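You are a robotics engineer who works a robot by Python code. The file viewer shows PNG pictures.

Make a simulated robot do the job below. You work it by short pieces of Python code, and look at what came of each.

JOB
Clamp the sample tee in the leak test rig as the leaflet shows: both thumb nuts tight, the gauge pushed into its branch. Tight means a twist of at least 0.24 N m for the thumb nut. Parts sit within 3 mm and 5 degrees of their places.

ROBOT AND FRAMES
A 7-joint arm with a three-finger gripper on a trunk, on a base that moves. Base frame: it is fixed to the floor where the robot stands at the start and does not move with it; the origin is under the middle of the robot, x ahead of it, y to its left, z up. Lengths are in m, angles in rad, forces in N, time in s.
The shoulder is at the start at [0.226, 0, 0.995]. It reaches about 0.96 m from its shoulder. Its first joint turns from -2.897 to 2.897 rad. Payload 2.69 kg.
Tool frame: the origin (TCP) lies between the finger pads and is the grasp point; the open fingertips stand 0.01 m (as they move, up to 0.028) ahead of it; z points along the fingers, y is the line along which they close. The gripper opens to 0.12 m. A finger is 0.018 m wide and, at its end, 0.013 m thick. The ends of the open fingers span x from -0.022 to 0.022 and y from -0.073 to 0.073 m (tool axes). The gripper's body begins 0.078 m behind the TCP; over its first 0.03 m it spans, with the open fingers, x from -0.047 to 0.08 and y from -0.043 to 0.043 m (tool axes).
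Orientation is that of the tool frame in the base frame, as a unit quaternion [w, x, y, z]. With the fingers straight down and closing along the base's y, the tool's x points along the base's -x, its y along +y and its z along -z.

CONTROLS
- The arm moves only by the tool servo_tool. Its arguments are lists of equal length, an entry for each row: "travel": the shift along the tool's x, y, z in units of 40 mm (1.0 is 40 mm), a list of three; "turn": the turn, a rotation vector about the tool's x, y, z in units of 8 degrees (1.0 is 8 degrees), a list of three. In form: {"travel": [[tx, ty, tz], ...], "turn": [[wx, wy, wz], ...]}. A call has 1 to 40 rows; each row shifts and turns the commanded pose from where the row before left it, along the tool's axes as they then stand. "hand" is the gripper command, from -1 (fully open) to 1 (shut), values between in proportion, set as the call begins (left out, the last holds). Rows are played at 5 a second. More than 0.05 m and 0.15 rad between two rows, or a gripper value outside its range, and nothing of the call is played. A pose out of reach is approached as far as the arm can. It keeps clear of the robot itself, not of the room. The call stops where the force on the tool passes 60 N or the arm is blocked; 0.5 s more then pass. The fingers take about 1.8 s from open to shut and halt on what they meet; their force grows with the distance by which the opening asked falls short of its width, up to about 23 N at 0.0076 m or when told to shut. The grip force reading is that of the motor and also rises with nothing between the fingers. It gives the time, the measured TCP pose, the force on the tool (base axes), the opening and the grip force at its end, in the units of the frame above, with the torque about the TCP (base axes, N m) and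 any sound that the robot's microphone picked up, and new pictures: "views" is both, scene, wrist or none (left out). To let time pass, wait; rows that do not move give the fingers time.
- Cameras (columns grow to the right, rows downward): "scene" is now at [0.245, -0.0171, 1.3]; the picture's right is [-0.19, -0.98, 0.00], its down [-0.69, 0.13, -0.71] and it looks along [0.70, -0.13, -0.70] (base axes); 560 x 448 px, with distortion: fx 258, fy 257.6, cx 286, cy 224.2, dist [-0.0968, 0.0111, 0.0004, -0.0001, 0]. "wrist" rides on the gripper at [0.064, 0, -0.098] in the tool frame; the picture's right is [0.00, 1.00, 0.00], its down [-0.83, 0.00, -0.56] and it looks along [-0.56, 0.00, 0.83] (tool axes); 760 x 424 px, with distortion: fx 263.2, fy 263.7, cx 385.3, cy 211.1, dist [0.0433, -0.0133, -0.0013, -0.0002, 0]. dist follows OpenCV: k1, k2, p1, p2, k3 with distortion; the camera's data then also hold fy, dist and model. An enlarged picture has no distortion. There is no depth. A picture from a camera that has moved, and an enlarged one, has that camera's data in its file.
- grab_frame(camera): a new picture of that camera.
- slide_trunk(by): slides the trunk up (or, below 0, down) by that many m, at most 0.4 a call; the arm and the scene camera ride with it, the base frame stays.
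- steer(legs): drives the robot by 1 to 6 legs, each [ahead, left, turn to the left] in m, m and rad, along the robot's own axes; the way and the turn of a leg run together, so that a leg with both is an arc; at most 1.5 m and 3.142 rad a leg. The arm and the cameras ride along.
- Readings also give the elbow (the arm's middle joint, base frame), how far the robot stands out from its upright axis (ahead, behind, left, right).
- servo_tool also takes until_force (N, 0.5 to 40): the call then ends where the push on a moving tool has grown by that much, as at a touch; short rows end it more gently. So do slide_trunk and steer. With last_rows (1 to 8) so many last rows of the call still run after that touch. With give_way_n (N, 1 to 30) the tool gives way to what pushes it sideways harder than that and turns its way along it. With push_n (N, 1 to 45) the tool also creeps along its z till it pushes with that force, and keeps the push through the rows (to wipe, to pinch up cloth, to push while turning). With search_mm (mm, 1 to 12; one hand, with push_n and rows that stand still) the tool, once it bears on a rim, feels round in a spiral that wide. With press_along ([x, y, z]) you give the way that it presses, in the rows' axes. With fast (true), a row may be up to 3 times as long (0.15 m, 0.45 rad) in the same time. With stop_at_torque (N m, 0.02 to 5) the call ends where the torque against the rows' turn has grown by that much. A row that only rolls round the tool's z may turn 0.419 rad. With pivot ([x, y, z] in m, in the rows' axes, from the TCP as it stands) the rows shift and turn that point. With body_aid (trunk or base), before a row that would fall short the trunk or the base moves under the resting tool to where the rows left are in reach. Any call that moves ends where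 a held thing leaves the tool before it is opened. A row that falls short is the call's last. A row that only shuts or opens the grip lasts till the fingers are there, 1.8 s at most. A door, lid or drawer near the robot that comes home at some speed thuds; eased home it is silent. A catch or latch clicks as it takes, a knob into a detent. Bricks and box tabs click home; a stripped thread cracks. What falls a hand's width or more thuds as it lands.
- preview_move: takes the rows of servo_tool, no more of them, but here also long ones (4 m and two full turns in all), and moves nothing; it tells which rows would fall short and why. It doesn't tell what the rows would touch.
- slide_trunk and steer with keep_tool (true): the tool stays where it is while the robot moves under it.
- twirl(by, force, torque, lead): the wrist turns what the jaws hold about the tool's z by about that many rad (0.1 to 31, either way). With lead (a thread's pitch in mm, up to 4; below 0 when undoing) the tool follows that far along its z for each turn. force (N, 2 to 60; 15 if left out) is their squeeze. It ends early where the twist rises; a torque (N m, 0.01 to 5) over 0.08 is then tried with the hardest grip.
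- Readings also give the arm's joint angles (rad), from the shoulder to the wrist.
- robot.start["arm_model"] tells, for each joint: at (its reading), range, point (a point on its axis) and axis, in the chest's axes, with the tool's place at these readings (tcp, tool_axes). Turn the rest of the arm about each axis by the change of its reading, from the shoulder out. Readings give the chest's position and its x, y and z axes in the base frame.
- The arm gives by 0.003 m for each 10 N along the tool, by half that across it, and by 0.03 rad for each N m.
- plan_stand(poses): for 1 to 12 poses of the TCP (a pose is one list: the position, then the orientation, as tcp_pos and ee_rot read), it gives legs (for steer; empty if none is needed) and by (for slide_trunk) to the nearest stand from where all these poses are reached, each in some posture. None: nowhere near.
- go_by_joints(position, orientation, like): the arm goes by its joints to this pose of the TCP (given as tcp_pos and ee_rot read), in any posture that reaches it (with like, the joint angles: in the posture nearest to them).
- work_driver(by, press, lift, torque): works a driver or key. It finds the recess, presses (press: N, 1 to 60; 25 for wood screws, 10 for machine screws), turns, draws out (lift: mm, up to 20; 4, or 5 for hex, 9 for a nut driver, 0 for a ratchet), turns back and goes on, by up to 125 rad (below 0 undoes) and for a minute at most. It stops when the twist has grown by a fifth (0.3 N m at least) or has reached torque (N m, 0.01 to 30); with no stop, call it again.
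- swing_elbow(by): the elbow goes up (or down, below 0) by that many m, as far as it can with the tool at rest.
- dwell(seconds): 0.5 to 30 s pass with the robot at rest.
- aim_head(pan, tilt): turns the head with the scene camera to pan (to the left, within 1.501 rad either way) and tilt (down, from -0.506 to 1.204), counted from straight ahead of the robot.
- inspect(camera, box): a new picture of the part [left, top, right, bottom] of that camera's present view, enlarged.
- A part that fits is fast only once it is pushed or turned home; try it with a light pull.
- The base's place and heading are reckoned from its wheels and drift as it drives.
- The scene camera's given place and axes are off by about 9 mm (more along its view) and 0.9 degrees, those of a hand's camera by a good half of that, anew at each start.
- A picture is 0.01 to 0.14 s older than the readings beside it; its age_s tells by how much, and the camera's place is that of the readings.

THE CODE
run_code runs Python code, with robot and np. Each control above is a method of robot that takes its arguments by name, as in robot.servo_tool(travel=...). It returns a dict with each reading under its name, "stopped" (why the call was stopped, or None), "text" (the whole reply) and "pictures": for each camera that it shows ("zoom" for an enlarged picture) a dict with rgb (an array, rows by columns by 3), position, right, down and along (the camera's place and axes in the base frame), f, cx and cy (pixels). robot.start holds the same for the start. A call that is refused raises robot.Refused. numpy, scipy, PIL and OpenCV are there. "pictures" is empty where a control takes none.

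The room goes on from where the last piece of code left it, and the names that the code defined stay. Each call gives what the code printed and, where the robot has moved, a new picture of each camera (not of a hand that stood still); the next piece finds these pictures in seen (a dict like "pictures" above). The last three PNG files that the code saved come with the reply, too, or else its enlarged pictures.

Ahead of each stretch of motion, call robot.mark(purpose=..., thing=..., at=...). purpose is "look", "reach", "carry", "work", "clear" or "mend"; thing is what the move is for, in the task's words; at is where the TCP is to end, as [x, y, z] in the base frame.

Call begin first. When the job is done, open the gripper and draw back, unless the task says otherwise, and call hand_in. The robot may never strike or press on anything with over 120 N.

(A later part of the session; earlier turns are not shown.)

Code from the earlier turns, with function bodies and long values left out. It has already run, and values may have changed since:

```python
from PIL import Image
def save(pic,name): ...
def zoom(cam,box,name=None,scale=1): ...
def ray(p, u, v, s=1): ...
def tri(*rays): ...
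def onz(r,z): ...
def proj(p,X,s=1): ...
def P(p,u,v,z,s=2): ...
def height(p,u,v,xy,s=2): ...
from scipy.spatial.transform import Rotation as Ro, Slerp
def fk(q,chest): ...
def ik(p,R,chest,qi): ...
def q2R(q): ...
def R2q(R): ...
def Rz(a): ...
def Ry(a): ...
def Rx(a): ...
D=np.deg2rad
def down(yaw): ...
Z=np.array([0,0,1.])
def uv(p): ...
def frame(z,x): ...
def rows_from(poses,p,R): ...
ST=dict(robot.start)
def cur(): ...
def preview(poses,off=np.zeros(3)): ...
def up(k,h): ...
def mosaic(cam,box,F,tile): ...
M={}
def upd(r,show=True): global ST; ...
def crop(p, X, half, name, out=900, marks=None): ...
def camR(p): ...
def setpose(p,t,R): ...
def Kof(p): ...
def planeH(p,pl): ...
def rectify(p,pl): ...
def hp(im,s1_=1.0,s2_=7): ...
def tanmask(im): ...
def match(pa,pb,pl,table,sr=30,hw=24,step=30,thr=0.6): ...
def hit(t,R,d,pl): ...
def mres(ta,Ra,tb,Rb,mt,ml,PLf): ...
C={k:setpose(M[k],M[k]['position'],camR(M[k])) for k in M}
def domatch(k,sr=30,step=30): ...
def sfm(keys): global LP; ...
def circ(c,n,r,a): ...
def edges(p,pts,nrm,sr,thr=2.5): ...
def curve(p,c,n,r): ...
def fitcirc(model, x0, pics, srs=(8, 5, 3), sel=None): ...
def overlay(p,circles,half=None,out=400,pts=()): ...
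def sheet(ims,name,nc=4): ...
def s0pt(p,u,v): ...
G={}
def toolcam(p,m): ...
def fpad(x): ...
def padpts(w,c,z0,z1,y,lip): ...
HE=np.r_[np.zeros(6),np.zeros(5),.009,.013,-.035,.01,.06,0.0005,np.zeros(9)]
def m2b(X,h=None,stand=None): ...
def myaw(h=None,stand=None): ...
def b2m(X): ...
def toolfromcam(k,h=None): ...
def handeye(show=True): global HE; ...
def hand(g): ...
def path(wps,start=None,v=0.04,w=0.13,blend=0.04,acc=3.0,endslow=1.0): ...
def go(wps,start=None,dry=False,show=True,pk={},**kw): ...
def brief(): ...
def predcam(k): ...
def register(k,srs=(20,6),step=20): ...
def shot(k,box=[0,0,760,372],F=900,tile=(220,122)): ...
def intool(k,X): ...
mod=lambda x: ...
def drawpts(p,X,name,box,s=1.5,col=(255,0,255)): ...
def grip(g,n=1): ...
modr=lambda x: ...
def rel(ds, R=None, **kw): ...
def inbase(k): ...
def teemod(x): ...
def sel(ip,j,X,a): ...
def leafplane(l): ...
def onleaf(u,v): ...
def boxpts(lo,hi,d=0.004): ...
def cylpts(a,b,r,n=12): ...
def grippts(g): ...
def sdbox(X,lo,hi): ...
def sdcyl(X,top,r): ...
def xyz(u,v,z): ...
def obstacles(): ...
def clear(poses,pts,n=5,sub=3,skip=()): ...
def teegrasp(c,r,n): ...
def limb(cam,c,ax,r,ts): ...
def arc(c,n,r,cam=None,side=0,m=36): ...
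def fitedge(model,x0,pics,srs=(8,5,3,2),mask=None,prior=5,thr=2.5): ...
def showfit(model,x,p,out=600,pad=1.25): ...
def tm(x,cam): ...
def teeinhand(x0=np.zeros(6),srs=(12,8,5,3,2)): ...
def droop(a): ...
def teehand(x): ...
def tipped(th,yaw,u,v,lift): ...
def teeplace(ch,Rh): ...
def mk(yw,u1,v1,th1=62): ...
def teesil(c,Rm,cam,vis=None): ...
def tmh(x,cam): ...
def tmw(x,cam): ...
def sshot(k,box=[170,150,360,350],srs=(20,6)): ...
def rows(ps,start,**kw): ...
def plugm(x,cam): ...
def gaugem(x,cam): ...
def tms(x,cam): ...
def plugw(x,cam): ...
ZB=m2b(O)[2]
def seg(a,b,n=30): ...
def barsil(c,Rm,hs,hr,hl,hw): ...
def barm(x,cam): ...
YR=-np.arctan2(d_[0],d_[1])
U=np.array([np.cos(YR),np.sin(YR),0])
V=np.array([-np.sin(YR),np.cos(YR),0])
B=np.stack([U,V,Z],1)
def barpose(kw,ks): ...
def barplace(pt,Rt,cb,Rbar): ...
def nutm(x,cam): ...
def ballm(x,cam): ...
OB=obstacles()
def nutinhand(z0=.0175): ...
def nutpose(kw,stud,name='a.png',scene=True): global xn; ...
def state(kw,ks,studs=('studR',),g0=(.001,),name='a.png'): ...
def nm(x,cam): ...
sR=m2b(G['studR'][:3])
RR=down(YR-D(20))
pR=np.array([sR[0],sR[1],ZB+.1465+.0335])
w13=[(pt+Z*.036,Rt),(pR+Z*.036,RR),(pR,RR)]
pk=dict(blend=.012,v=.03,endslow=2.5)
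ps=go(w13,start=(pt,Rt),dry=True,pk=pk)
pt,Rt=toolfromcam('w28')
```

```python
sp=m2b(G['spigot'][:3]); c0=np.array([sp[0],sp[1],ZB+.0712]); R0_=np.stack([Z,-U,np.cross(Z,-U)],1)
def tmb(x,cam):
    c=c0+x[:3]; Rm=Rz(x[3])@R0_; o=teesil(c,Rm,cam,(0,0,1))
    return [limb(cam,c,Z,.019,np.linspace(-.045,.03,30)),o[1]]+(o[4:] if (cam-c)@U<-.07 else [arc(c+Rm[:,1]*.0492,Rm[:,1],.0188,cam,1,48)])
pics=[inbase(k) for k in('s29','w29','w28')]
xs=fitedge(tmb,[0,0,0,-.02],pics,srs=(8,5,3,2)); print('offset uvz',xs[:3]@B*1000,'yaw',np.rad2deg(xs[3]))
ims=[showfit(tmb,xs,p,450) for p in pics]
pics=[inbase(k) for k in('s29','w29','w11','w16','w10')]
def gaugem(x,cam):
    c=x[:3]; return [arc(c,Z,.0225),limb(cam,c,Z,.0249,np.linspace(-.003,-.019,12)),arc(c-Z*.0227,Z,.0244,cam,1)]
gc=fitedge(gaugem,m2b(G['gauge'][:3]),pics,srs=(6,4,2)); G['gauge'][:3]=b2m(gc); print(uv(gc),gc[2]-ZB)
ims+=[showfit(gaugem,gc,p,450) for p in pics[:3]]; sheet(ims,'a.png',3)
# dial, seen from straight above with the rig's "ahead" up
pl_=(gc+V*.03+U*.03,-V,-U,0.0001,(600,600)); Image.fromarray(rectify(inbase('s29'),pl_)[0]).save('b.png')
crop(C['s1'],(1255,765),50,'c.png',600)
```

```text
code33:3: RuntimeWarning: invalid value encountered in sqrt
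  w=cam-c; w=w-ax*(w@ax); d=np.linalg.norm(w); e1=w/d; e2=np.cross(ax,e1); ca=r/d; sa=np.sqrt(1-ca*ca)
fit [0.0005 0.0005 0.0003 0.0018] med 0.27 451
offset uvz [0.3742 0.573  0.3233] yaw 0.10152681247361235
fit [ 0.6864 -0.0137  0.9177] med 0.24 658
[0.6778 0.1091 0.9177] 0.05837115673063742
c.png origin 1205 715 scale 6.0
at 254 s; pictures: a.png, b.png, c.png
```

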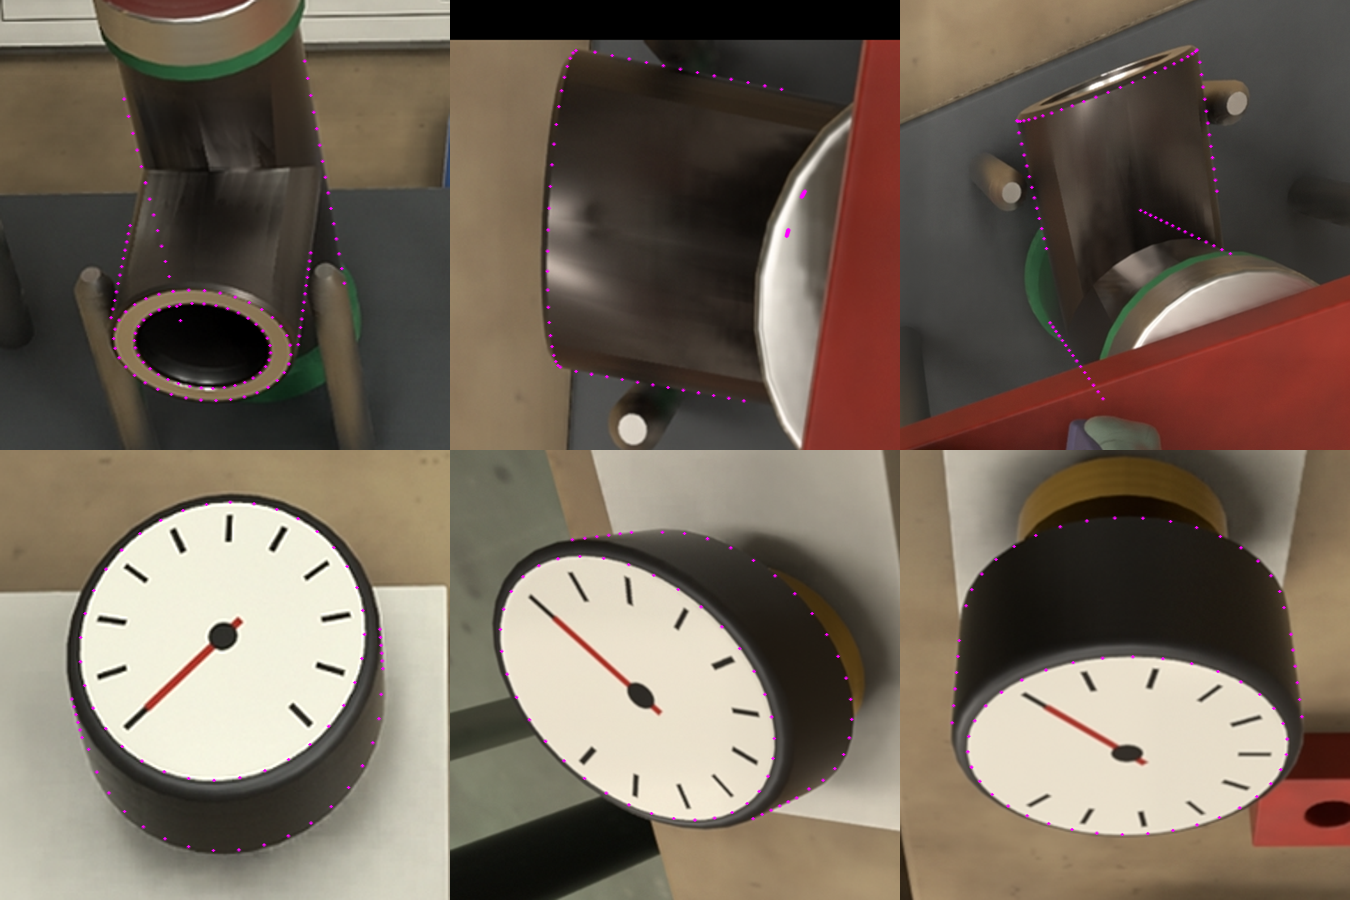

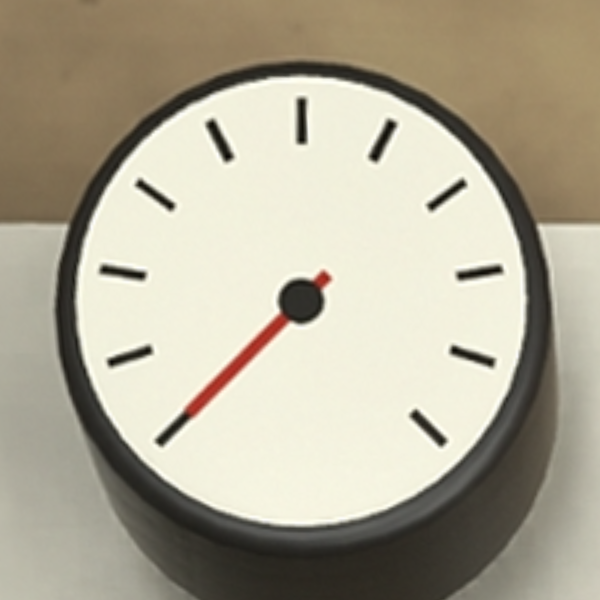

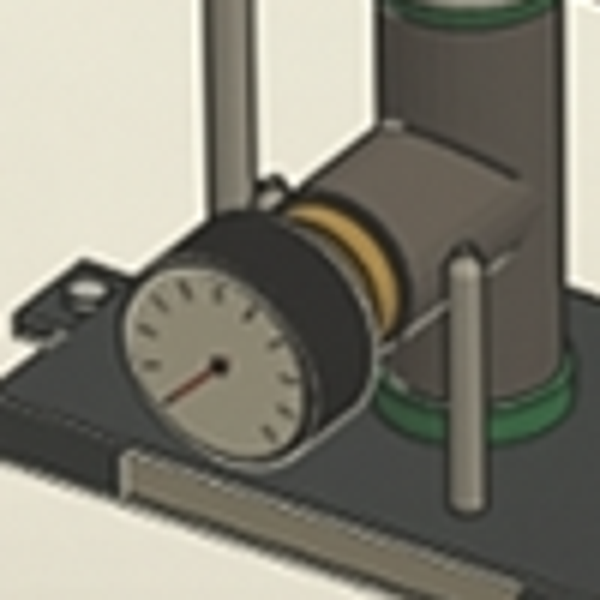

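```python
G['teeC']=np.r_[b2m(c0+xs[:3]),xs[3]]
def gaugeposes(al,sx=1):
    gc=m2b(G['gauge'][:3]); Ry_=Rz(myaw()-myaw(stand=1)); U_=Ry_@U; V_=Ry_@V
    Rg=frame(-Z*np.cos(al)-U_*np.sin(al),U_*sx); pg=gc-Z*.012-Rg[:,2]*.012
    Q=Ro.from_rotvec(-V_*np.pi/2).as_matrix(); face=m2b(G['teeC'][:3])-U_*.0502; gF=face-U_*.0425
    return (pg,Rg),(gF+Q@(pg-gc),Q@Rg)
st=toolfromcam('w29')
for back in(0.15,0.19,0.23):
  for al in(15,22):
    gP,gI=gaugeposes(D(al)); off=np.array([back,0,0])
    wa=[(st[0]+Z*.035-off,st[1]),(gP[0]+Z*.06,gP[1]),gP,(gP[0]+Z*.05,gP[1]),(gI[0]-U*.06+Z*.02,gI[1]),(gI[0]-U*.03,gI[1]),gI,(gI[0]-U*.06,gI[1])]
    print(back,al,preview(wa,off)[:170])
    ch_=np.array([.372-back,0,1.028]); q=np.array(ST['joint angles'])
    for w in(wa[2],wa[4],wa[6]):
        q,e=ik(*w,ch_,q); print('    ',q.round(2),round(e,3),uv(fk(q,ch_)[2][3]))
clear([gP],grippts(.066),8); clear([gI],grippts(.066),8,skip=('gauge',))
```

```text
0.15 15 would fall short: row 5, 6, 7, 8 (row 5: joint 4 at its end (1 is at the shoulder); short by 0.027 m and 0.611 rad; the last pose is in reach with the trunk moved by -0.2
     [-0.93  1.57  1.25  2.02 -1.94 -2.01  2.13] 0.0 [0.5085 0.3641 1.0378]
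     [-1.79  1.66  1.64  2.57 -0.38 -0.51  1.83] 0.602 [0.2104 0.4018 1.0593]
     [-1.59  1.6   1.71  2.57 -0.17 -0.79  1.69] 0.138 [0.2811 0.4174 1.0336]
0.15 22 would fall short: row 5, 6, 7, 8 (row 5: joint 4 at its end (1 is at the shoulder); short by 0.019 m and 0.454 rad; the last pose is in reach with the trunk moved by -0.2
     [-0.89  1.63  1.33  1.93 -2.03 -2.01  2.16] 0.0 [0.5182 0.3566 1.0576]
     [-1.76  1.93  1.55  2.57 -0.6  -0.5   1.74] 0.52 [0.2268 0.3843 1.1544]
     [-1.56  1.84  1.66  2.57 -0.35 -0.76  1.57] 0.076 [0.2946 0.4067 1.1197]
0.19 15 would fall short: row 5, 6, 8 (row 5: joint 4 at its end (1 is at the shoulder); short by 0.016 m and 0.384 rad; the last pose is in reach with the trunk moved by -0.2 m;
     [-0.87  1.59  1.28  1.88 -1.9  -2.01  2.22] 0.0 [0.4864 0.3452 1.0451]
     [-1.68  1.31  1.54  2.57 -0.53 -0.82  2.2 ] 0.283 [0.2134 0.394  0.9347]
     [-1.52  1.22  1.57  2.5  -0.36 -0.92  2.16] 0.0 [0.2674 0.39   0.9038]
0.19 22 would fall short: row 5, 8 (row 5: joint 4 at its end (1 is at the shoulder); short by 0.01 m and 0.227 rad; the last pose is in reach with the trunk moved by -0.15 m; wi
     [-0.83  1.66  1.37  1.78 -2.   -2.01  2.26] 0.0 [0.4965 0.3355 1.0674]
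     [-1.61  1.3   1.4   2.57 -0.75 -1.01  2.29] 0.202 [0.2368 0.3978 0.9359]
     [-1.47  1.24  1.47  2.47 -0.57 -1.05  2.25] 0.0 [0.2867 0.3934 0.9136]
0.23 15 every row is in reach
     [-0.8   1.61  1.31  1.73 -1.85 -2.01  2.31] 0.0 [0.4655 0.3235 1.052 ]
     [-1.55  0.93  1.4   2.55 -0.54 -1.08  2.52] 0.0 [0.2275 0.3375 0.8179]
     [-1.39  0.92  1.4   2.38 -0.45 -1.02  2.51] 0.0 [0.2728 0.3337 0.8152]
0.23 22 every row is in reach
     [-0.76  1.69  1.41  1.62 -1.97 -2.01  2.36] 0.0 [0.4761 0.3112 1.0766]
     [-1.48  1.07  1.33  2.52 -0.68 -1.18  2.45] 0.0 [0.2445 0.3644 0.8616]
     [-1.34  1.06  1.35  2.35 -0.58 -1.12  2.45] 0.0 [0.289  0.3586 0.8583]
clear [('gauge', 8, 0), ('stand', 9, 0), ('table', 23, 0), ('tee', 34, 0), ('nstudR', 37, 0), ('bar', 39, 0), ('pinR', 41, 0), ('studR', 48, 0)]
clear [('tee', 15, 0), ('pinR', 19, 0), ('pinL', 22, 0), ('plate', 37, 0), ('nstudR', 43, 0), ('table', 45, 0), ('stand', 47, 0), ('nstudL', 48, 0)]
at 254 s; pictures: scene, wrist
```

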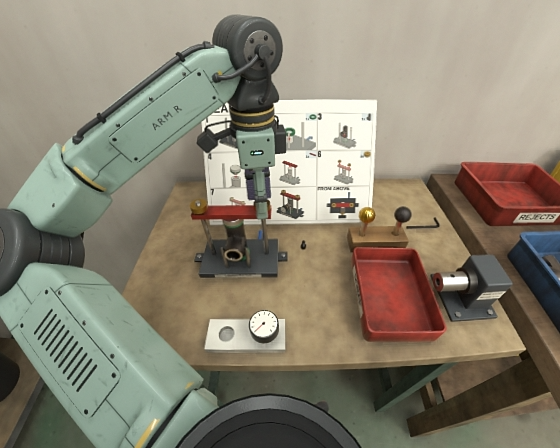

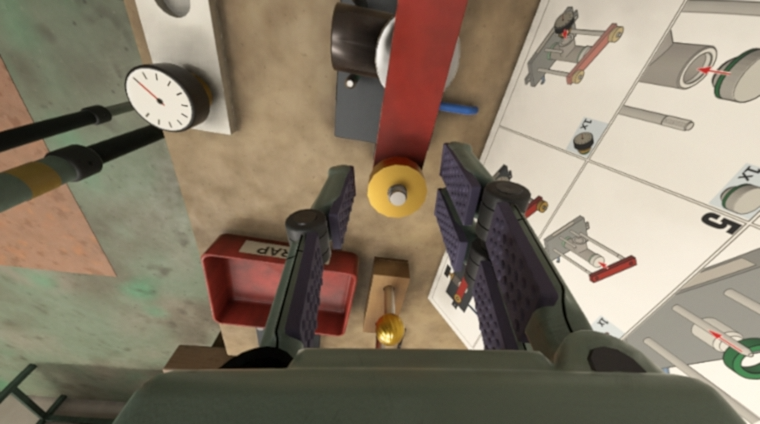

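```python
gP,gI=gaugeposes(D(22)); off=np.array([.245,0,0])
wa=[(st[0]+Z*.035-off,st[1]),(gP[0]+Z*.06,gP[1]),gP,(gP[0]+Z*.04,gP[1]),(gI[0]-U*.05+Z*.015,gI[1]),(gI[0]-U*.025,gI[1]),gI,(gI[0]-U*.06+Z*.03,gI[1])]
pv=preview(wa,off); print(pv); assert 'every row' in pv
robot.mark(purpose='clear',thing='thumb nut',at=(st[0]+Z*.035).tolist())
go([(st[0]+Z*.035,st[1])],start=st,hand=hand(0.066),pk=dict(v=.02))
robot.mark(purpose='reach',thing='gauge',at=gP[0].tolist())
upd(robot.steer(legs=[[-0.245,0,0]]),False); brief()
NOW=2
shot('w30'); handeye(2)
```

```text
every row is in reach
{'stopped': None, 't': 255.4, 'tcp_pos': [0.8688, -0.0392, 1.0749], 'ee_rot': [0.001, 0.718, 0.696, 0.005], 'ft_force': [0.6, 0.5, -0.4], 'ft_torque': [0.0, 0.04, 0.02], 'finger_gap': 0.0663, 'gripper_force': 0.1, 'joint angles': [-0.932, 1.934, 1.061, 1.859, -2.08, -1.916, 0.487], 'elbow': [0.6945, 0.2443, 1.1745], 'trunk travel left (down, up)': [-0.606, 0.007]}
["joints allow a turn about the tool's z of: [2.443, -3.491]"]
{'stopped': None, 't': 257.5, 'tcp_pos': [0.6211, -0.0405, 1.0767], 'ee_rot': [0.001, 0.718, 0.696, 0.006], 'ft_force': [-0.3, 0.5, -0.3], 'ft_torque': [-0.01, -0.02, -0.01], 'finger_gap': 0.0663, 'gripper_force': 0.1, 'joint angles': [-0.934, 1.934, 1.061, 1.859, -2.08, -1.915, 0.487], 'elbow': [0.4437, 0.2437, 1.1739], 'trunk travel left (down, up)': [-0.606, 0.007]}
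w30 n 288 236 med 0.089 sd [0.05 0.05 0.08 0.15 0.14 0.08]
mount [ 2.7 -6.3 -6.2  2.9  7.3 -6.3] +- [0.1 0.1 0.3 0.3 0.3 0.6]
map [-10.5  -2.6  12.3   1.8 -37.9] +- [0.1 0.1 0.3 0.5 0.6]
pad [  8.9  13.  -37.    9.6  60.4   1.4] stands [-2.   1.8  1.7 -2.9 -4.1 -5.   0.   0.   0. ]
w29 [ 0.  -0.3 -0.1 -0.5 -0.2  5.2  0.5  0.9 -0.3  2.7  0.8 -2.4]
w30 [-1.1  0.2 -0.9 -0.2 -0.2  3.4  1.1 -0.2  0.1  1.5 -0.  -3.2]
at 257 s; pictures: scene, wrist, 893_zoom.png, 894_zoom.png, 895_zoom.png
```

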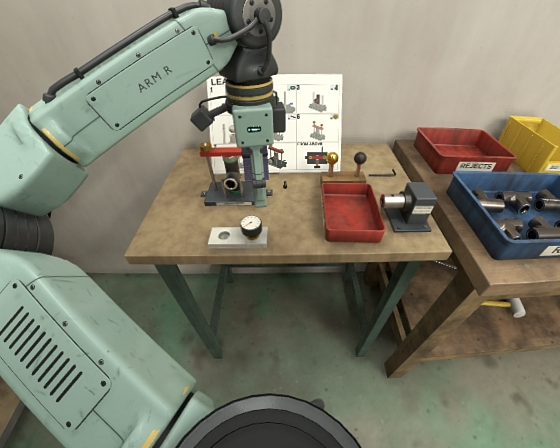

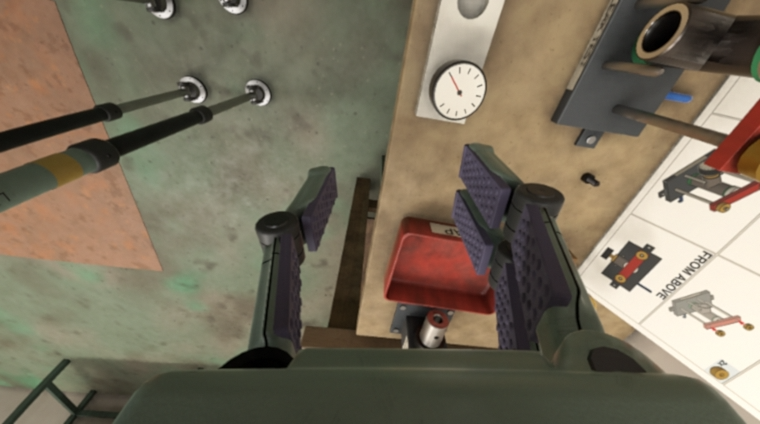

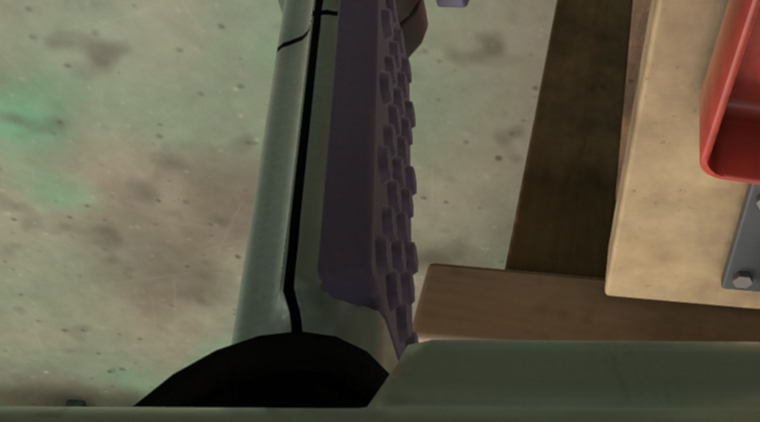

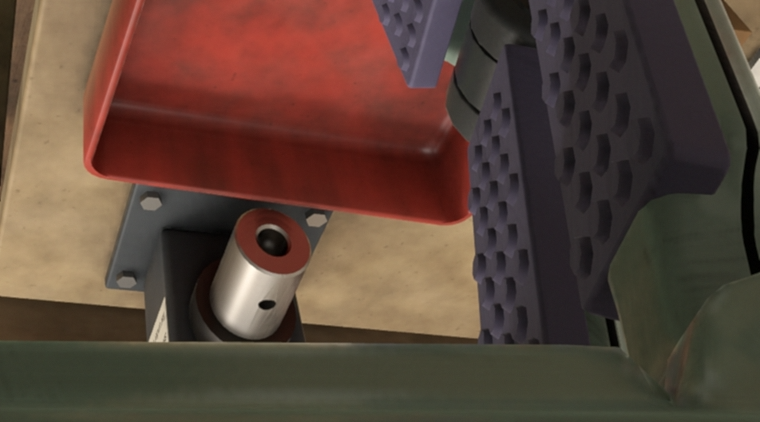

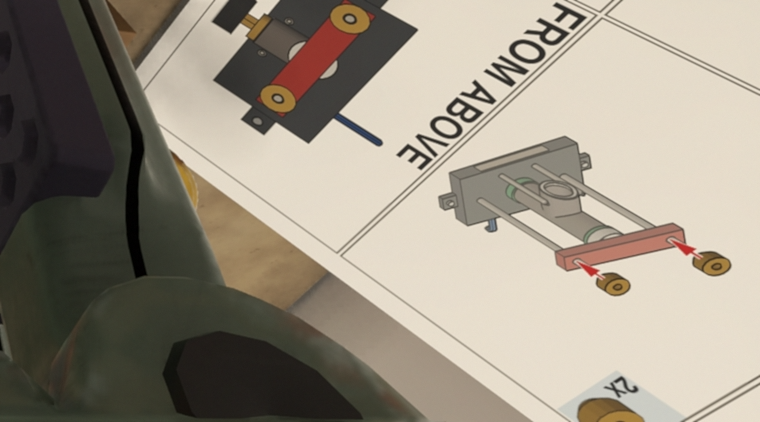

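```python
U1,V1=U.copy(),V.copy()
def setUV():
    global U,V,B
    Ry_=Rz(myaw()-myaw(stand=1)); U=Ry_@U1; V=Ry_@V1; B=np.stack([U,V,Z],1)
def gaugeposes(al):
    setUV(); gc=m2b(G['gauge'][:3])
    Rg=frame(-Z*np.cos(al)-U*np.sin(al),U); pg=gc-Z*.012-Rg[:,2]*.012
    Q=Ro.from_rotvec(-V*np.pi/2).as_matrix(); face=m2b(G['teeC'][:3])-U*.0502; gF=face-U*.0425
    return (pg,Rg),(gF+Q@(pg-gc),Q@Rg)
AL=D(22); gP,gI=gaugeposes(AL); st=toolfromcam('w30')
wa=[(gP[0]+Z*.06,gP[1]),(gP[0]+Z*.032,gP[1])]; pk=dict(blend=.03,v=.03,endslow=2.5)
ps=go(wa+[gP],start=st,dry=True,pk=pk); clear(ps,grippts(.066),6)
robot.mark(purpose='reach',thing='gauge',at=gP[0].tolist())
go(wa,start=st,pk=pk)
shot('w31'); handeye(2); gP,gI=gaugeposes(AL); pt,Rt=toolfromcam('w31'); print((pt-gP[0])@B*1000,Ro.from_matrix(Rt@gP[1].T).as_rotvec()@B)
sheet([showfit(gaugem,m2b(G['gauge'][:3]),inbase('w31'),500)],'a.png',1)
```

```text
21 every row is in reach
clear [('gauge', 4, 17), ('stand', 9, 20), ('table', 23, 20), ('tee', 36, 20), ('nstudR', 40, 18), ('bar', 42, 20)]
{'stopped': None, 't': 261.7, 'tcp_pos': [0.6893, -0.0182, 0.9481], 'ee_rot': [-0.019, 0.977, -0.09, -0.19], 'ft_force': [-0.3, -0.1, -0.2], 'ft_torque': [-0.03, 0.0, -0.02], 'finger_gap': 0.0663, 'gripper_force': 0.1, 'joint angles': [-0.731, 1.876, 1.539, 1.517, -2.108, -1.929, 2.477], 'elbow': [0.5008, 0.1989, 1.1392], 'trunk travel left (down, up)': [-0.606, 0.007]}
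["joints allow a turn about the tool's z of: [0.524, -5.585]"]
w31 n 150 0 med 0.075 sd [0.22 0.16 0.16 0.47 1.27 0.3 ]
mount [ 2.8 -6.3 -6.2  2.9  7.1 -6.3] +- [0.1 0.1 0.3 0.3 0.3 0.6]
map [-10.5  -2.6  12.3   1.8 -38. ] +- [0.1 0.1 0.3 0.5 0.6]
pad [  8.9  13.  -37.    9.6  60.4   1.4] stands [-2.   1.8  1.7 -3.1 -3.8 -3.5  0.   0.   0. ]
w30 [-1.2  0.2 -0.9 -0.  -0.2  4.9  1.  -0.2  0.1  1.6 -0.1 -1.7]
w31 [-0.7 -0.1  0.4  1.3  4.3  1.2  1.   0.1 -0.7  0.7  3.4 -4.1]
[ 1.104  -0.3503 31.742 ] [0.0034 0.0049 0.    ]
at 262 s; pictures: scene, wrist, a.png
```

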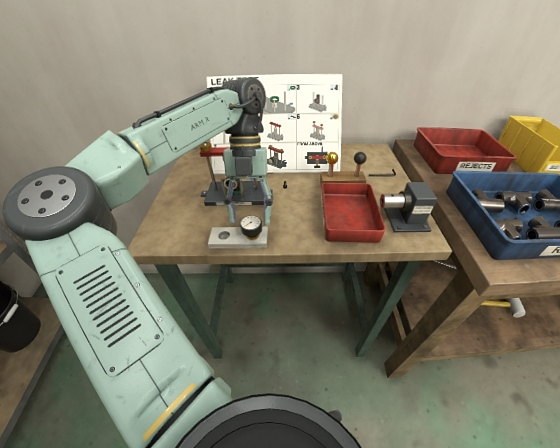

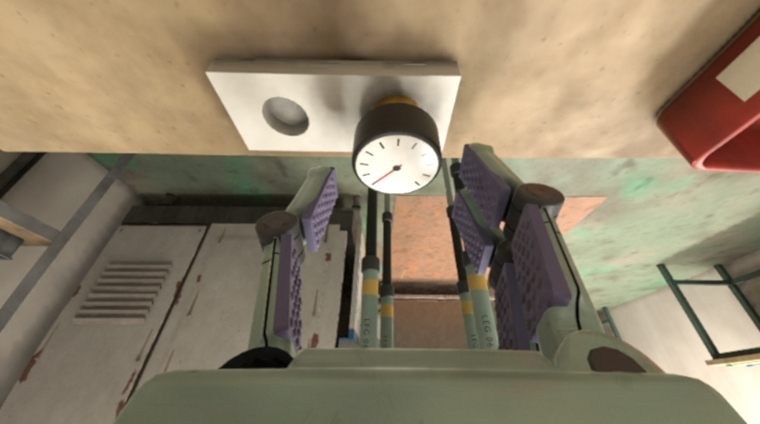

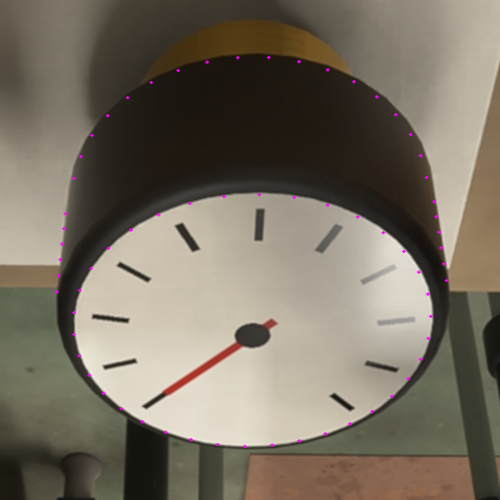

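```python
robot.mark(purpose='reach',thing='gauge',at=gP[0].tolist())
go([gP],start=(pt,Rt),pk=dict(v=.012))
assert np.linalg.norm(ST['ft_force'])<4
grip(0.0)
gC0=(m2b(G['gauge'][:3])-gP[0])@gP[1]; gR0=gP[1].T@B   # dial centre and axes (up,left,out) in the tool
def gsil(c,Rm,cam,flange=False):
    up_,lf,n=Rm.T; o=[arc(c,n,.0225),limb(cam,c,n,.0249,np.linspace(-.003,-.019,16)),arc(c-n*.0227,n,.0246,cam,1)]
    for a in D(np.arange(-108,136,27)):
        d=up_*np.cos(a)-lf*np.sin(a); t=np.cross(n,d)
        o+=[seg(c+d*.0165+t*k*.00045,c+d*.0195+t*k*.00045,4) for k in(1,-1)]
    if flange: o+=[arc(c-n*.0424,n,.0169,cam,1)]
    return o
def gih(x,cam): return gsil(gC0+x[:3],Ro.from_rotvec(x[3:]).as_matrix()@gR0,cam)
def gaugeinhand(x0=np.zeros(6)):
    p=toolcam(zoom('wrist',[300,125,500,250]),HE); x=fitedge(gih,x0,[p],srs=(10,6,3,2,1.5)); return x,showfit(gih,x,p,500)
xg,im=gaugeinhand(); sheet([im],'a.png',1)
```

```text
{'stopped': None, 't': 263.2, 'tcp_pos': [0.6877, -0.0163, 0.9168], 'ee_rot': [-0.015, 0.978, -0.09, -0.189], 'ft_force': [-0.6, 0.9, -0.4], 'ft_torque': [0.0, 0.01, 0.02], 'finger_gap': 0.0663, 'gripper_force': 0.0, 'joint angles': [-0.742, 1.836, 1.571, 1.553, -2.072, -1.88, 2.473], 'elbow': [0.5019, 0.2074, 1.124], 'trunk travel left (down, up)': [-0.606, 0.007]}
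["joints allow a turn about the tool's z of: [0.524, -5.585]"]
{'stopped': None, 't': 264.8, 'tcp_pos': [0.6876, -0.0161, 0.917], 'ee_rot': [-0.015, 0.978, -0.09, -0.189], 'ft_force': [0.1, 0.3, 0.9], 'ft_torque': [-0.02, -0.01, -0.01], 'finger_gap': 0.0496, 'gripper_force': 23.2, 'joint angles': [-0.742, 1.836, 1.569, 1.553, -2.072, -1.88, 2.473], 'elbow': [0.5019, 0.2074, 1.124], 'trunk travel left (down, up)': [-0.606, 0.007]}
['mean force: [-0.13, 0.15, 0.11]', "joints allow a turn about the tool's z of: [0.524, -5.585]"]
fit [ 0.0004  0.     -0.0006  0.0057 -0.0001  0.    ] med 0.19 220
at 265 s; pictures: scene, wrist, a.png
```

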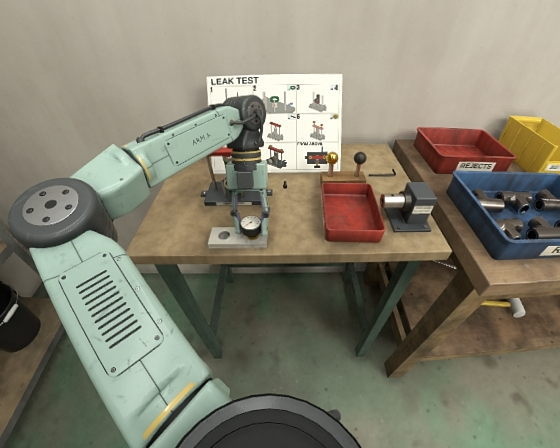

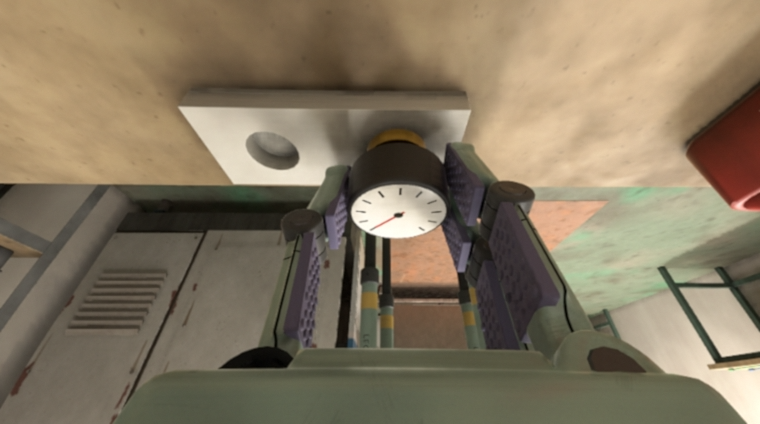

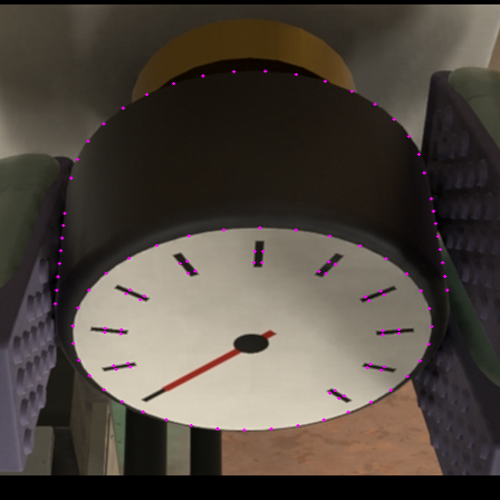

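```python
def gplace(x):
    setUV(); face=m2b(G['teeC'][:3])-U*.0502; Rw=np.stack([Z,V,-U],1); R=Rw@(Ro.from_rotvec(x[3:]).as_matrix()@gR0).T
    return face-U*.0425-R@(gC0+x[:3]),R
gI=gplace(xg)
gaugeT=np.vstack([cylpts(gC0,gC0-gR0[:,2]*.024,.025,5),cylpts(gC0-gR0[:,2]*.034,gC0-gR0[:,2]*.0425,.017,3),cylpts(gC0-gR0[:,2]*.0425,gC0-gR0[:,2]*.058,.013,3)])
wb=[(gP[0]+Z*.036,gP[1]),(gI[0]-U*.05+Z*.008,gI[1]),(gI[0]-U*.024,gI[1])]; pk=dict(blend=[.008,.012],v=.02,w=.11,endslow=2.5)
ps=go(wb,start=gP,dry=True,pk=pk); clear(ps,grippts(.05),6,skip=('gauge',)); clear(ps,gaugeT,6,skip=('gauge',))
print([(round(float(p[2]-gP[0][2])*1000),round(float(np.rad2deg(Ro.from_matrix(R@gP[1].T).magnitude())),1)) for p,R in ps[:6]])
robot.mark(purpose='carry',thing='gauge',at=gI[0].tolist())
go(wb,start=gP,pk=pk)
def gaugepose(kw,name='a.png'):
    global xg
    shot(kw); handeye(False); setUV(); xg,im=gaugeinhand(xg); pt,Rt=toolfromcam(kw)
    c=pt+Rt@(gC0+xg[:3]); Rm=Rt@Ro.from_rotvec(xg[3:]).as_matrix()@gR0; face=m2b(G['teeC'][:3])-U*.0502
    print('flange - face',((c-Rm[:,2]*.0425-face)@B*1000).round(2),'axis',-Rm[:,2]@B,'up',Rm[:,0]@B)
    z_=zoom('scene',[190,150,280,222]); sheet([im,showfit(lambda x,cam:gsil(c,Rm,cam,True)+[arc(face,U,.0137),arc(face,U,.0178)],0,inbase(kw),500),np.array(Image.fromarray(z_['rgb']).crop((58,0,503,445)).resize((500,500),Image.BICUBIC))],name,3)
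    return pt,Rt
pt,Rt=gaugepose('w32')
```

```text
23 every row is in reach
clear [('stand', 12, 0), ('table', 27, 0), ('tee', 35, 22), ('nstudR', 40, 0), ('bar', 42, 0), ('pinR', 43, 22)]
clear [('stand', -11, 0), ('table', 4, 0), ('tee', 11, 22), ('pinR', 22, 22), ('pinL', 23, 22), ('plate', 44, 22)]
[(4, 0.0), (14, 0.0), (30, 0.0), (36, 4.3), (35, 10.5), (34, 16.7)]
{'stopped': None, 't': 269.7, 'tcp_pos': [0.763, 0.0356, 0.9349], 'ee_rot': [0.057, 0.825, -0.078, 0.557], 'ft_force': [-0.5, -0.2, -1.4], 'ft_torque': [-0.02, 0.05, -0.01], 'finger_gap': 0.0496, 'gripper_force': 22.8, 'joint angles': [-1.426, 1.414, 1.525, 2.37, -0.562, -0.901, 2.107], 'elbow': [0.3083, 0.3445, 0.9724], 'trunk travel left (down, up)': [-0.606, 0.007]}
["joints allow a turn about the tool's z of: [1.571, -6.283]"]
w32 n 526 141 med 0.089 sd [0.02 0.05 0.04 0.09 0.12 0.09]
fit [ 0.0004  0.0001 -0.0008  0.0061  0.0015  0.    ] med 0.21 217
flange - face [-26.41   0.41  -0.13] axis [ 1.     -0.0014  0.0022] up [-0.0022  0.005   1.    ]
at 270 s; pictures: scene, wrist, a.png
```

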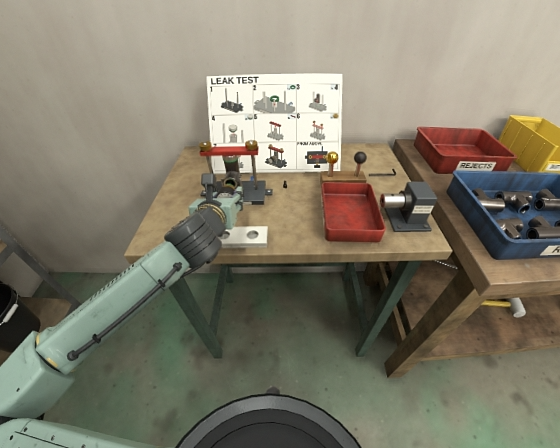

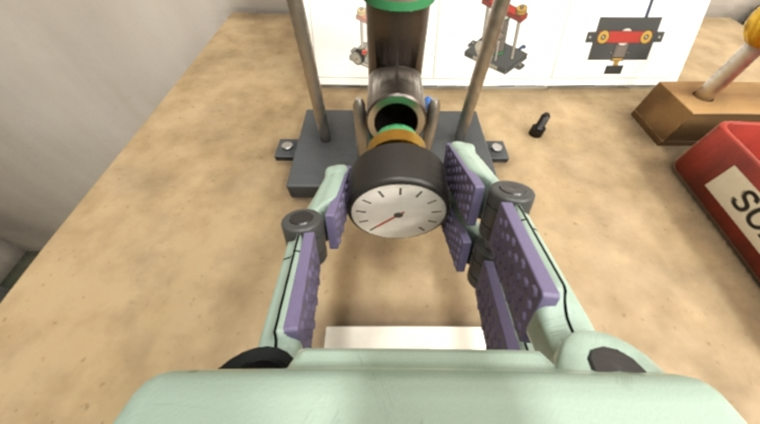

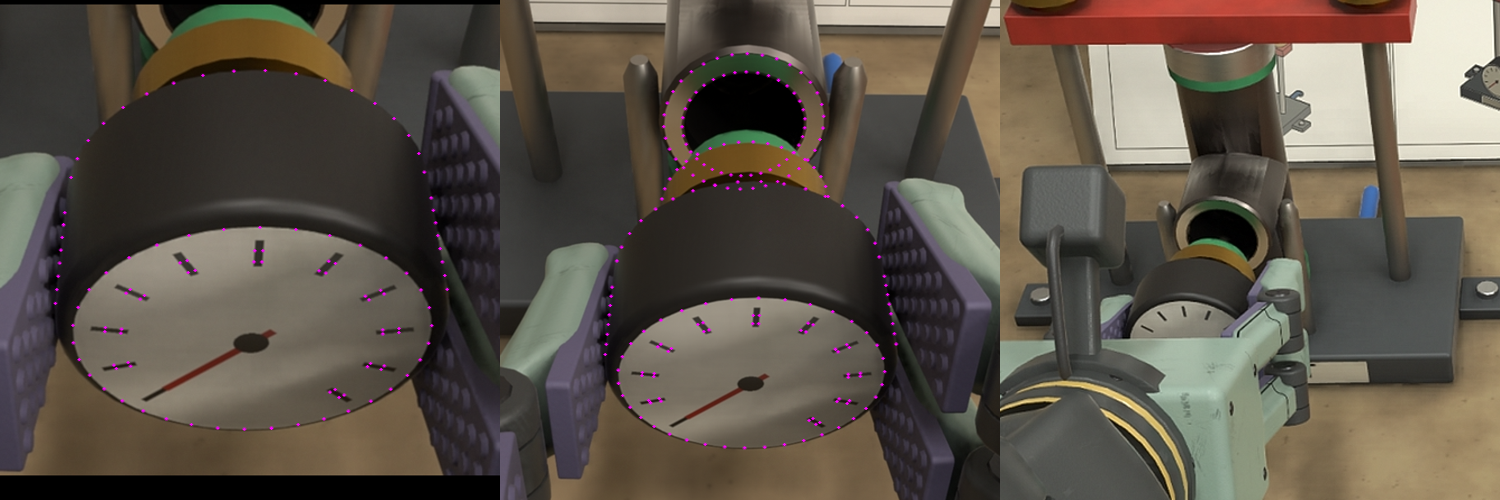

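```python
gI=gplace(xg)
robot.mark(purpose='work',thing='gauge',at=gI[0].tolist())
rows([(gI[0]+U*h,gI[1]) for h in [-.023,-.019,-.016,-.013,-.011,-.009,-.007,-.005,-.003,-.001,.0005,.002,.0035,.005,.0065]],(pt,Rt),until_force=18)
pt,Rt=gaugepose('w33')
```

```text
{'stopped': "stopped in row 15: the force on the tool changed by as much as was asked; the commanded pose now lies on the row's line, as far along as the tool got", 't': 273.5, 'tcp_pos': [0.7887, 0.0317, 0.936], 'ee_rot': [0.055, 0.826, -0.074, 0.556], 'ft_force': [-1.6, 1.9, -1.1], 'ft_torque': [-0.02, -0.02, 0.01], 'finger_gap': 0.0496, 'gripper_force': 22.1, 'joint angles': [-1.351, 1.424, 1.517, 2.293, -0.562, -0.902, 2.098], 'elbow': [0.3347, 0.337, 0.9782], 'trunk travel left (down, up)': [-0.605, 0.008]}
["joints allow a turn about the tool's z of: [1.745, -6.283]", 'heard: snap', "stopped in row 15: the force on the tool changed by as much as was asked; the commanded pose now lies on the row's line, as far along as the tool got"]
w33 n 502 144 med 0.091 sd [0.03 0.05 0.04 0.09 0.13 0.09]
fit [-0.0002 -0.     -0.0016  0.0002  0.0061  0.0042] med 0.2 215
flange - face [-0.23  0.03  0.49] axis [ 1.     -0.0016  0.0031] up [-0.0031  0.0055  1.    ]
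at 274 s; pictures: scene, wrist, a.png
```

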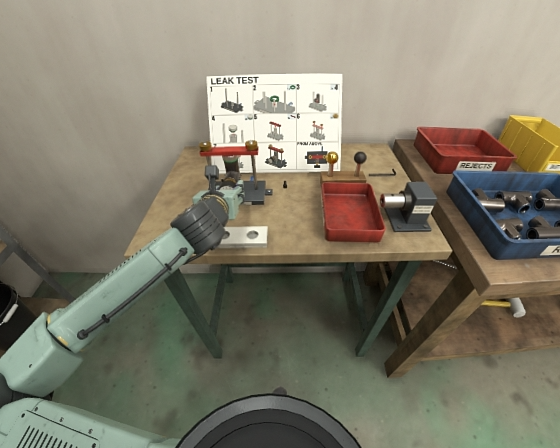

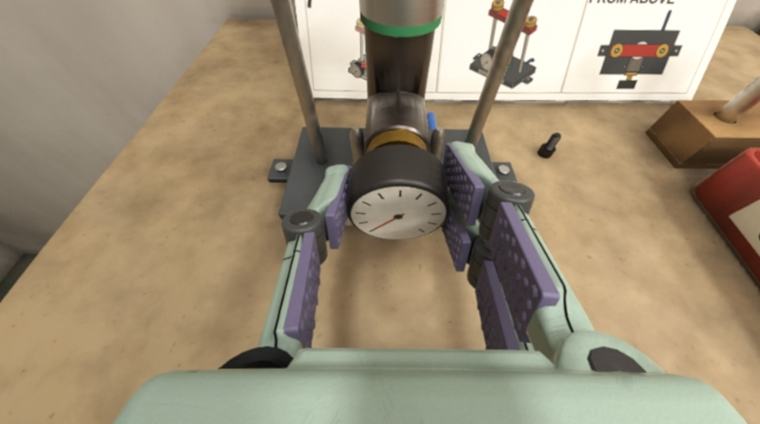

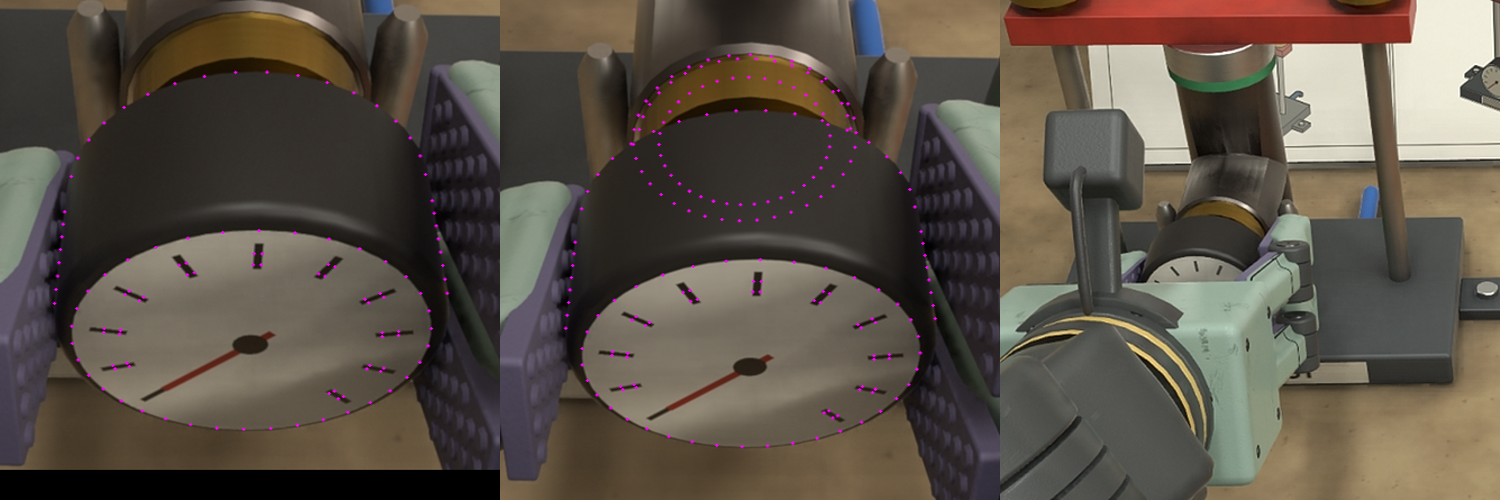

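```python
robot.mark(purpose='work',thing='gauge',at=pt.tolist())
rel([-U*0.0006]*6,Rt,until_force=5)
pt,Rt=gaugepose('w34')
```

```text
{'stopped': "stopped in row 1: the force on the tool changed by as much as was asked; the commanded pose now lies on the row's line, as far along as the tool got", 't': 274.2, 'tcp_pos': [0.7887, 0.0317, 0.936], 'ee_rot': [0.053, 0.826, -0.073, 0.557], 'ft_force': [2.5, 0.6, 0.7], 'ft_torque': [-0.03, -0.05, 0.02], 'finger_gap': 0.0496, 'gripper_force': 22.4, 'joint angles': [-1.351, 1.422, 1.517, 2.293, -0.559, -0.902, 2.098], 'elbow': [0.3386, 0.338, 0.9772], 'trunk travel left (down, up)': [-0.606, 0.008]}
["joints allow a turn about the tool's z of: [1.745, -6.283]", "stopped in row 1: the force on the tool changed by as much as was asked; the commanded pose now lies on the row's line, as far along as the tool got"]
w34 n 493 146 med 0.096 sd [0.03 0.05 0.04 0.09 0.14 0.09]
fit [-0.0002 -0.     -0.0017 -0.0001  0.0034  0.0035] med 0.18 216
flange - face [-0.22  0.03  0.49] axis [ 1.     -0.0016  0.0026] up [-0.0026  0.0057  1.    ]
at 274 s; pictures: scene, wrist, a.png
```

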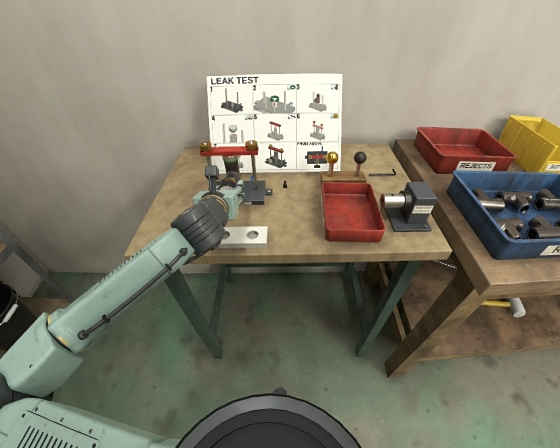

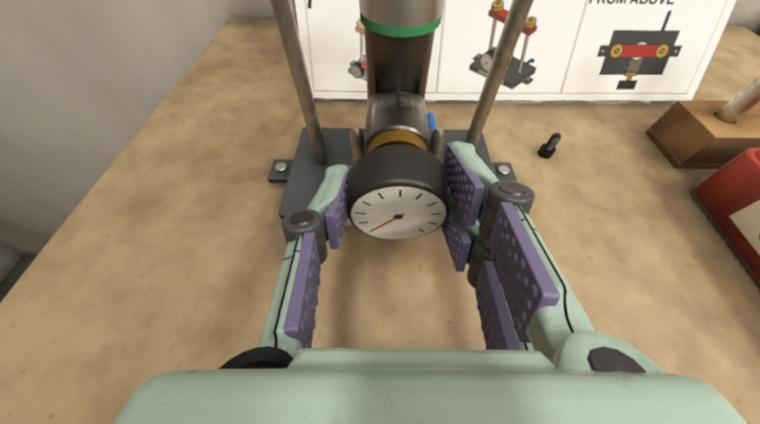

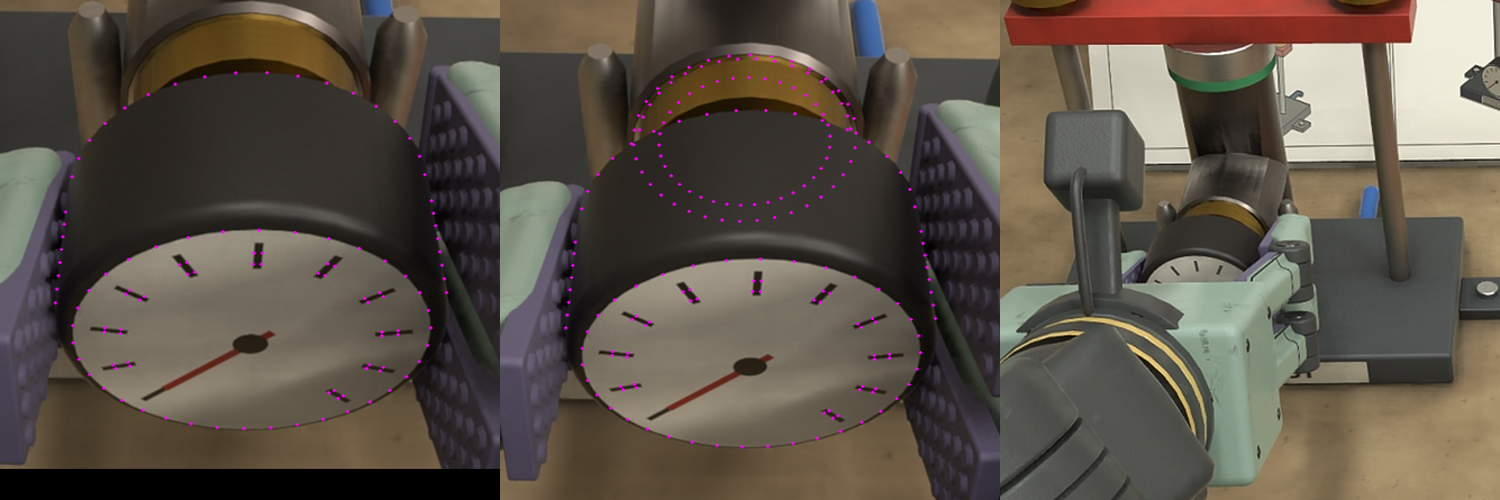

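```python
Re=Ro.from_rotvec(V*D(10)).as_matrix()@Rt
wc_=[(pt-U*.045+Z*.015,Rt),(pt-U*.095+Z*.06+V*.07,Re)]; pk=dict(blend=.02,v=.025)
ps=go(wc_,start=(pt,Rt),dry=True,pk=pk); clear(ps,grippts(.12),5,skip=('gauge',))
fc=uv(m2b(G['teeC'][:3])-U*.0502)
OB['gauge2']=lambda X:sdbox(X,[fc[0]-.043,fc[1]-.025,fc[2]-.025],[fc[0]-.018,fc[1]+.025,fc[2]+.025]); clear(ps,grippts(.08),2,skip=('gauge',))
robot.mark(purpose='clear',thing='gauge',at=wc_[-1][0].tolist())
grip(0.08)
go(wc_,start=(pt,Rt),pk=pk,hand=-1)
shot('w35'); handeye(False); setUV()
SREF='s1'; sshot('s35',box=[120,65,460,270],srs=(40,10,6))
im=Image.fromarray(M['s35']['rgb']); im.resize((im.width*6//10,im.height*6//10),Image.LANCZOS).save('a.png')
zoom('scene',[185,132,280,215],'b.png',2)
```

```text
9 every row is in reach
clear [('pinR', 41, 0), ('pinL', 42, 0), ('plate', 42, 0), ('tee', 43, 0), ('nstudR', 47, 0)]
clear [('gauge2', 12, 3), ('tee', 25, 0)]
{'stopped': None, 't': 275.4, 'tcp_pos': [0.7887, 0.0301, 0.9365], 'ee_rot': [0.053, 0.825, -0.079, 0.557], 'ft_force': [-0.4, 0.2, -0.2], 'ft_torque': [-0.02, -0.01, -0.01], 'finger_gap': 0.0803, 'gripper_force': 0.1, 'joint angles': [-1.351, 1.426, 1.518, 2.295, -0.557, -0.895, 2.103], 'elbow': [0.3373, 0.3354, 0.979], 'trunk travel left (down, up)': [-0.606, 0.008]}
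['mean force: [-0.08, 0.19, -0.01]', "joints allow a turn about the tool's z of: [1.745, -6.283]"]
{'stopped': None, 't': 277.6, 'tcp_pos': [0.7092, 0.1169, 0.9939], 'ee_rot': [0.045, 0.871, -0.083, 0.482], 'ft_force': [0.0, 0.3, 0.2], 'ft_torque': [-0.02, -0.02, -0.01], 'finger_gap': 0.1199, 'gripper_force': 0.2, 'joint angles': [-1.693, 1.723, 1.34, 2.351, -1.225, -0.773, 2.395], 'elbow': [0.2104, 0.3523, 1.0911], 'trunk travel left (down, up)': [-0.606, 0.008]}
["joints allow a turn about the tool's z of: [0.698, -6.109]"]
w35 n 650 98 med 0.091 sd [0.03 0.04 0.05 0.1  0.14 0.07]
s35 n 354 364 med 0.116 sd [0.04 0.08 0.09 0.07 0.11 0.07]
moved [-255.8344    1.3121    0.0511] reported [-249.3   -0.8   -0.3]
at 278 s; pictures: scene, wrist, a.png, b.png
```

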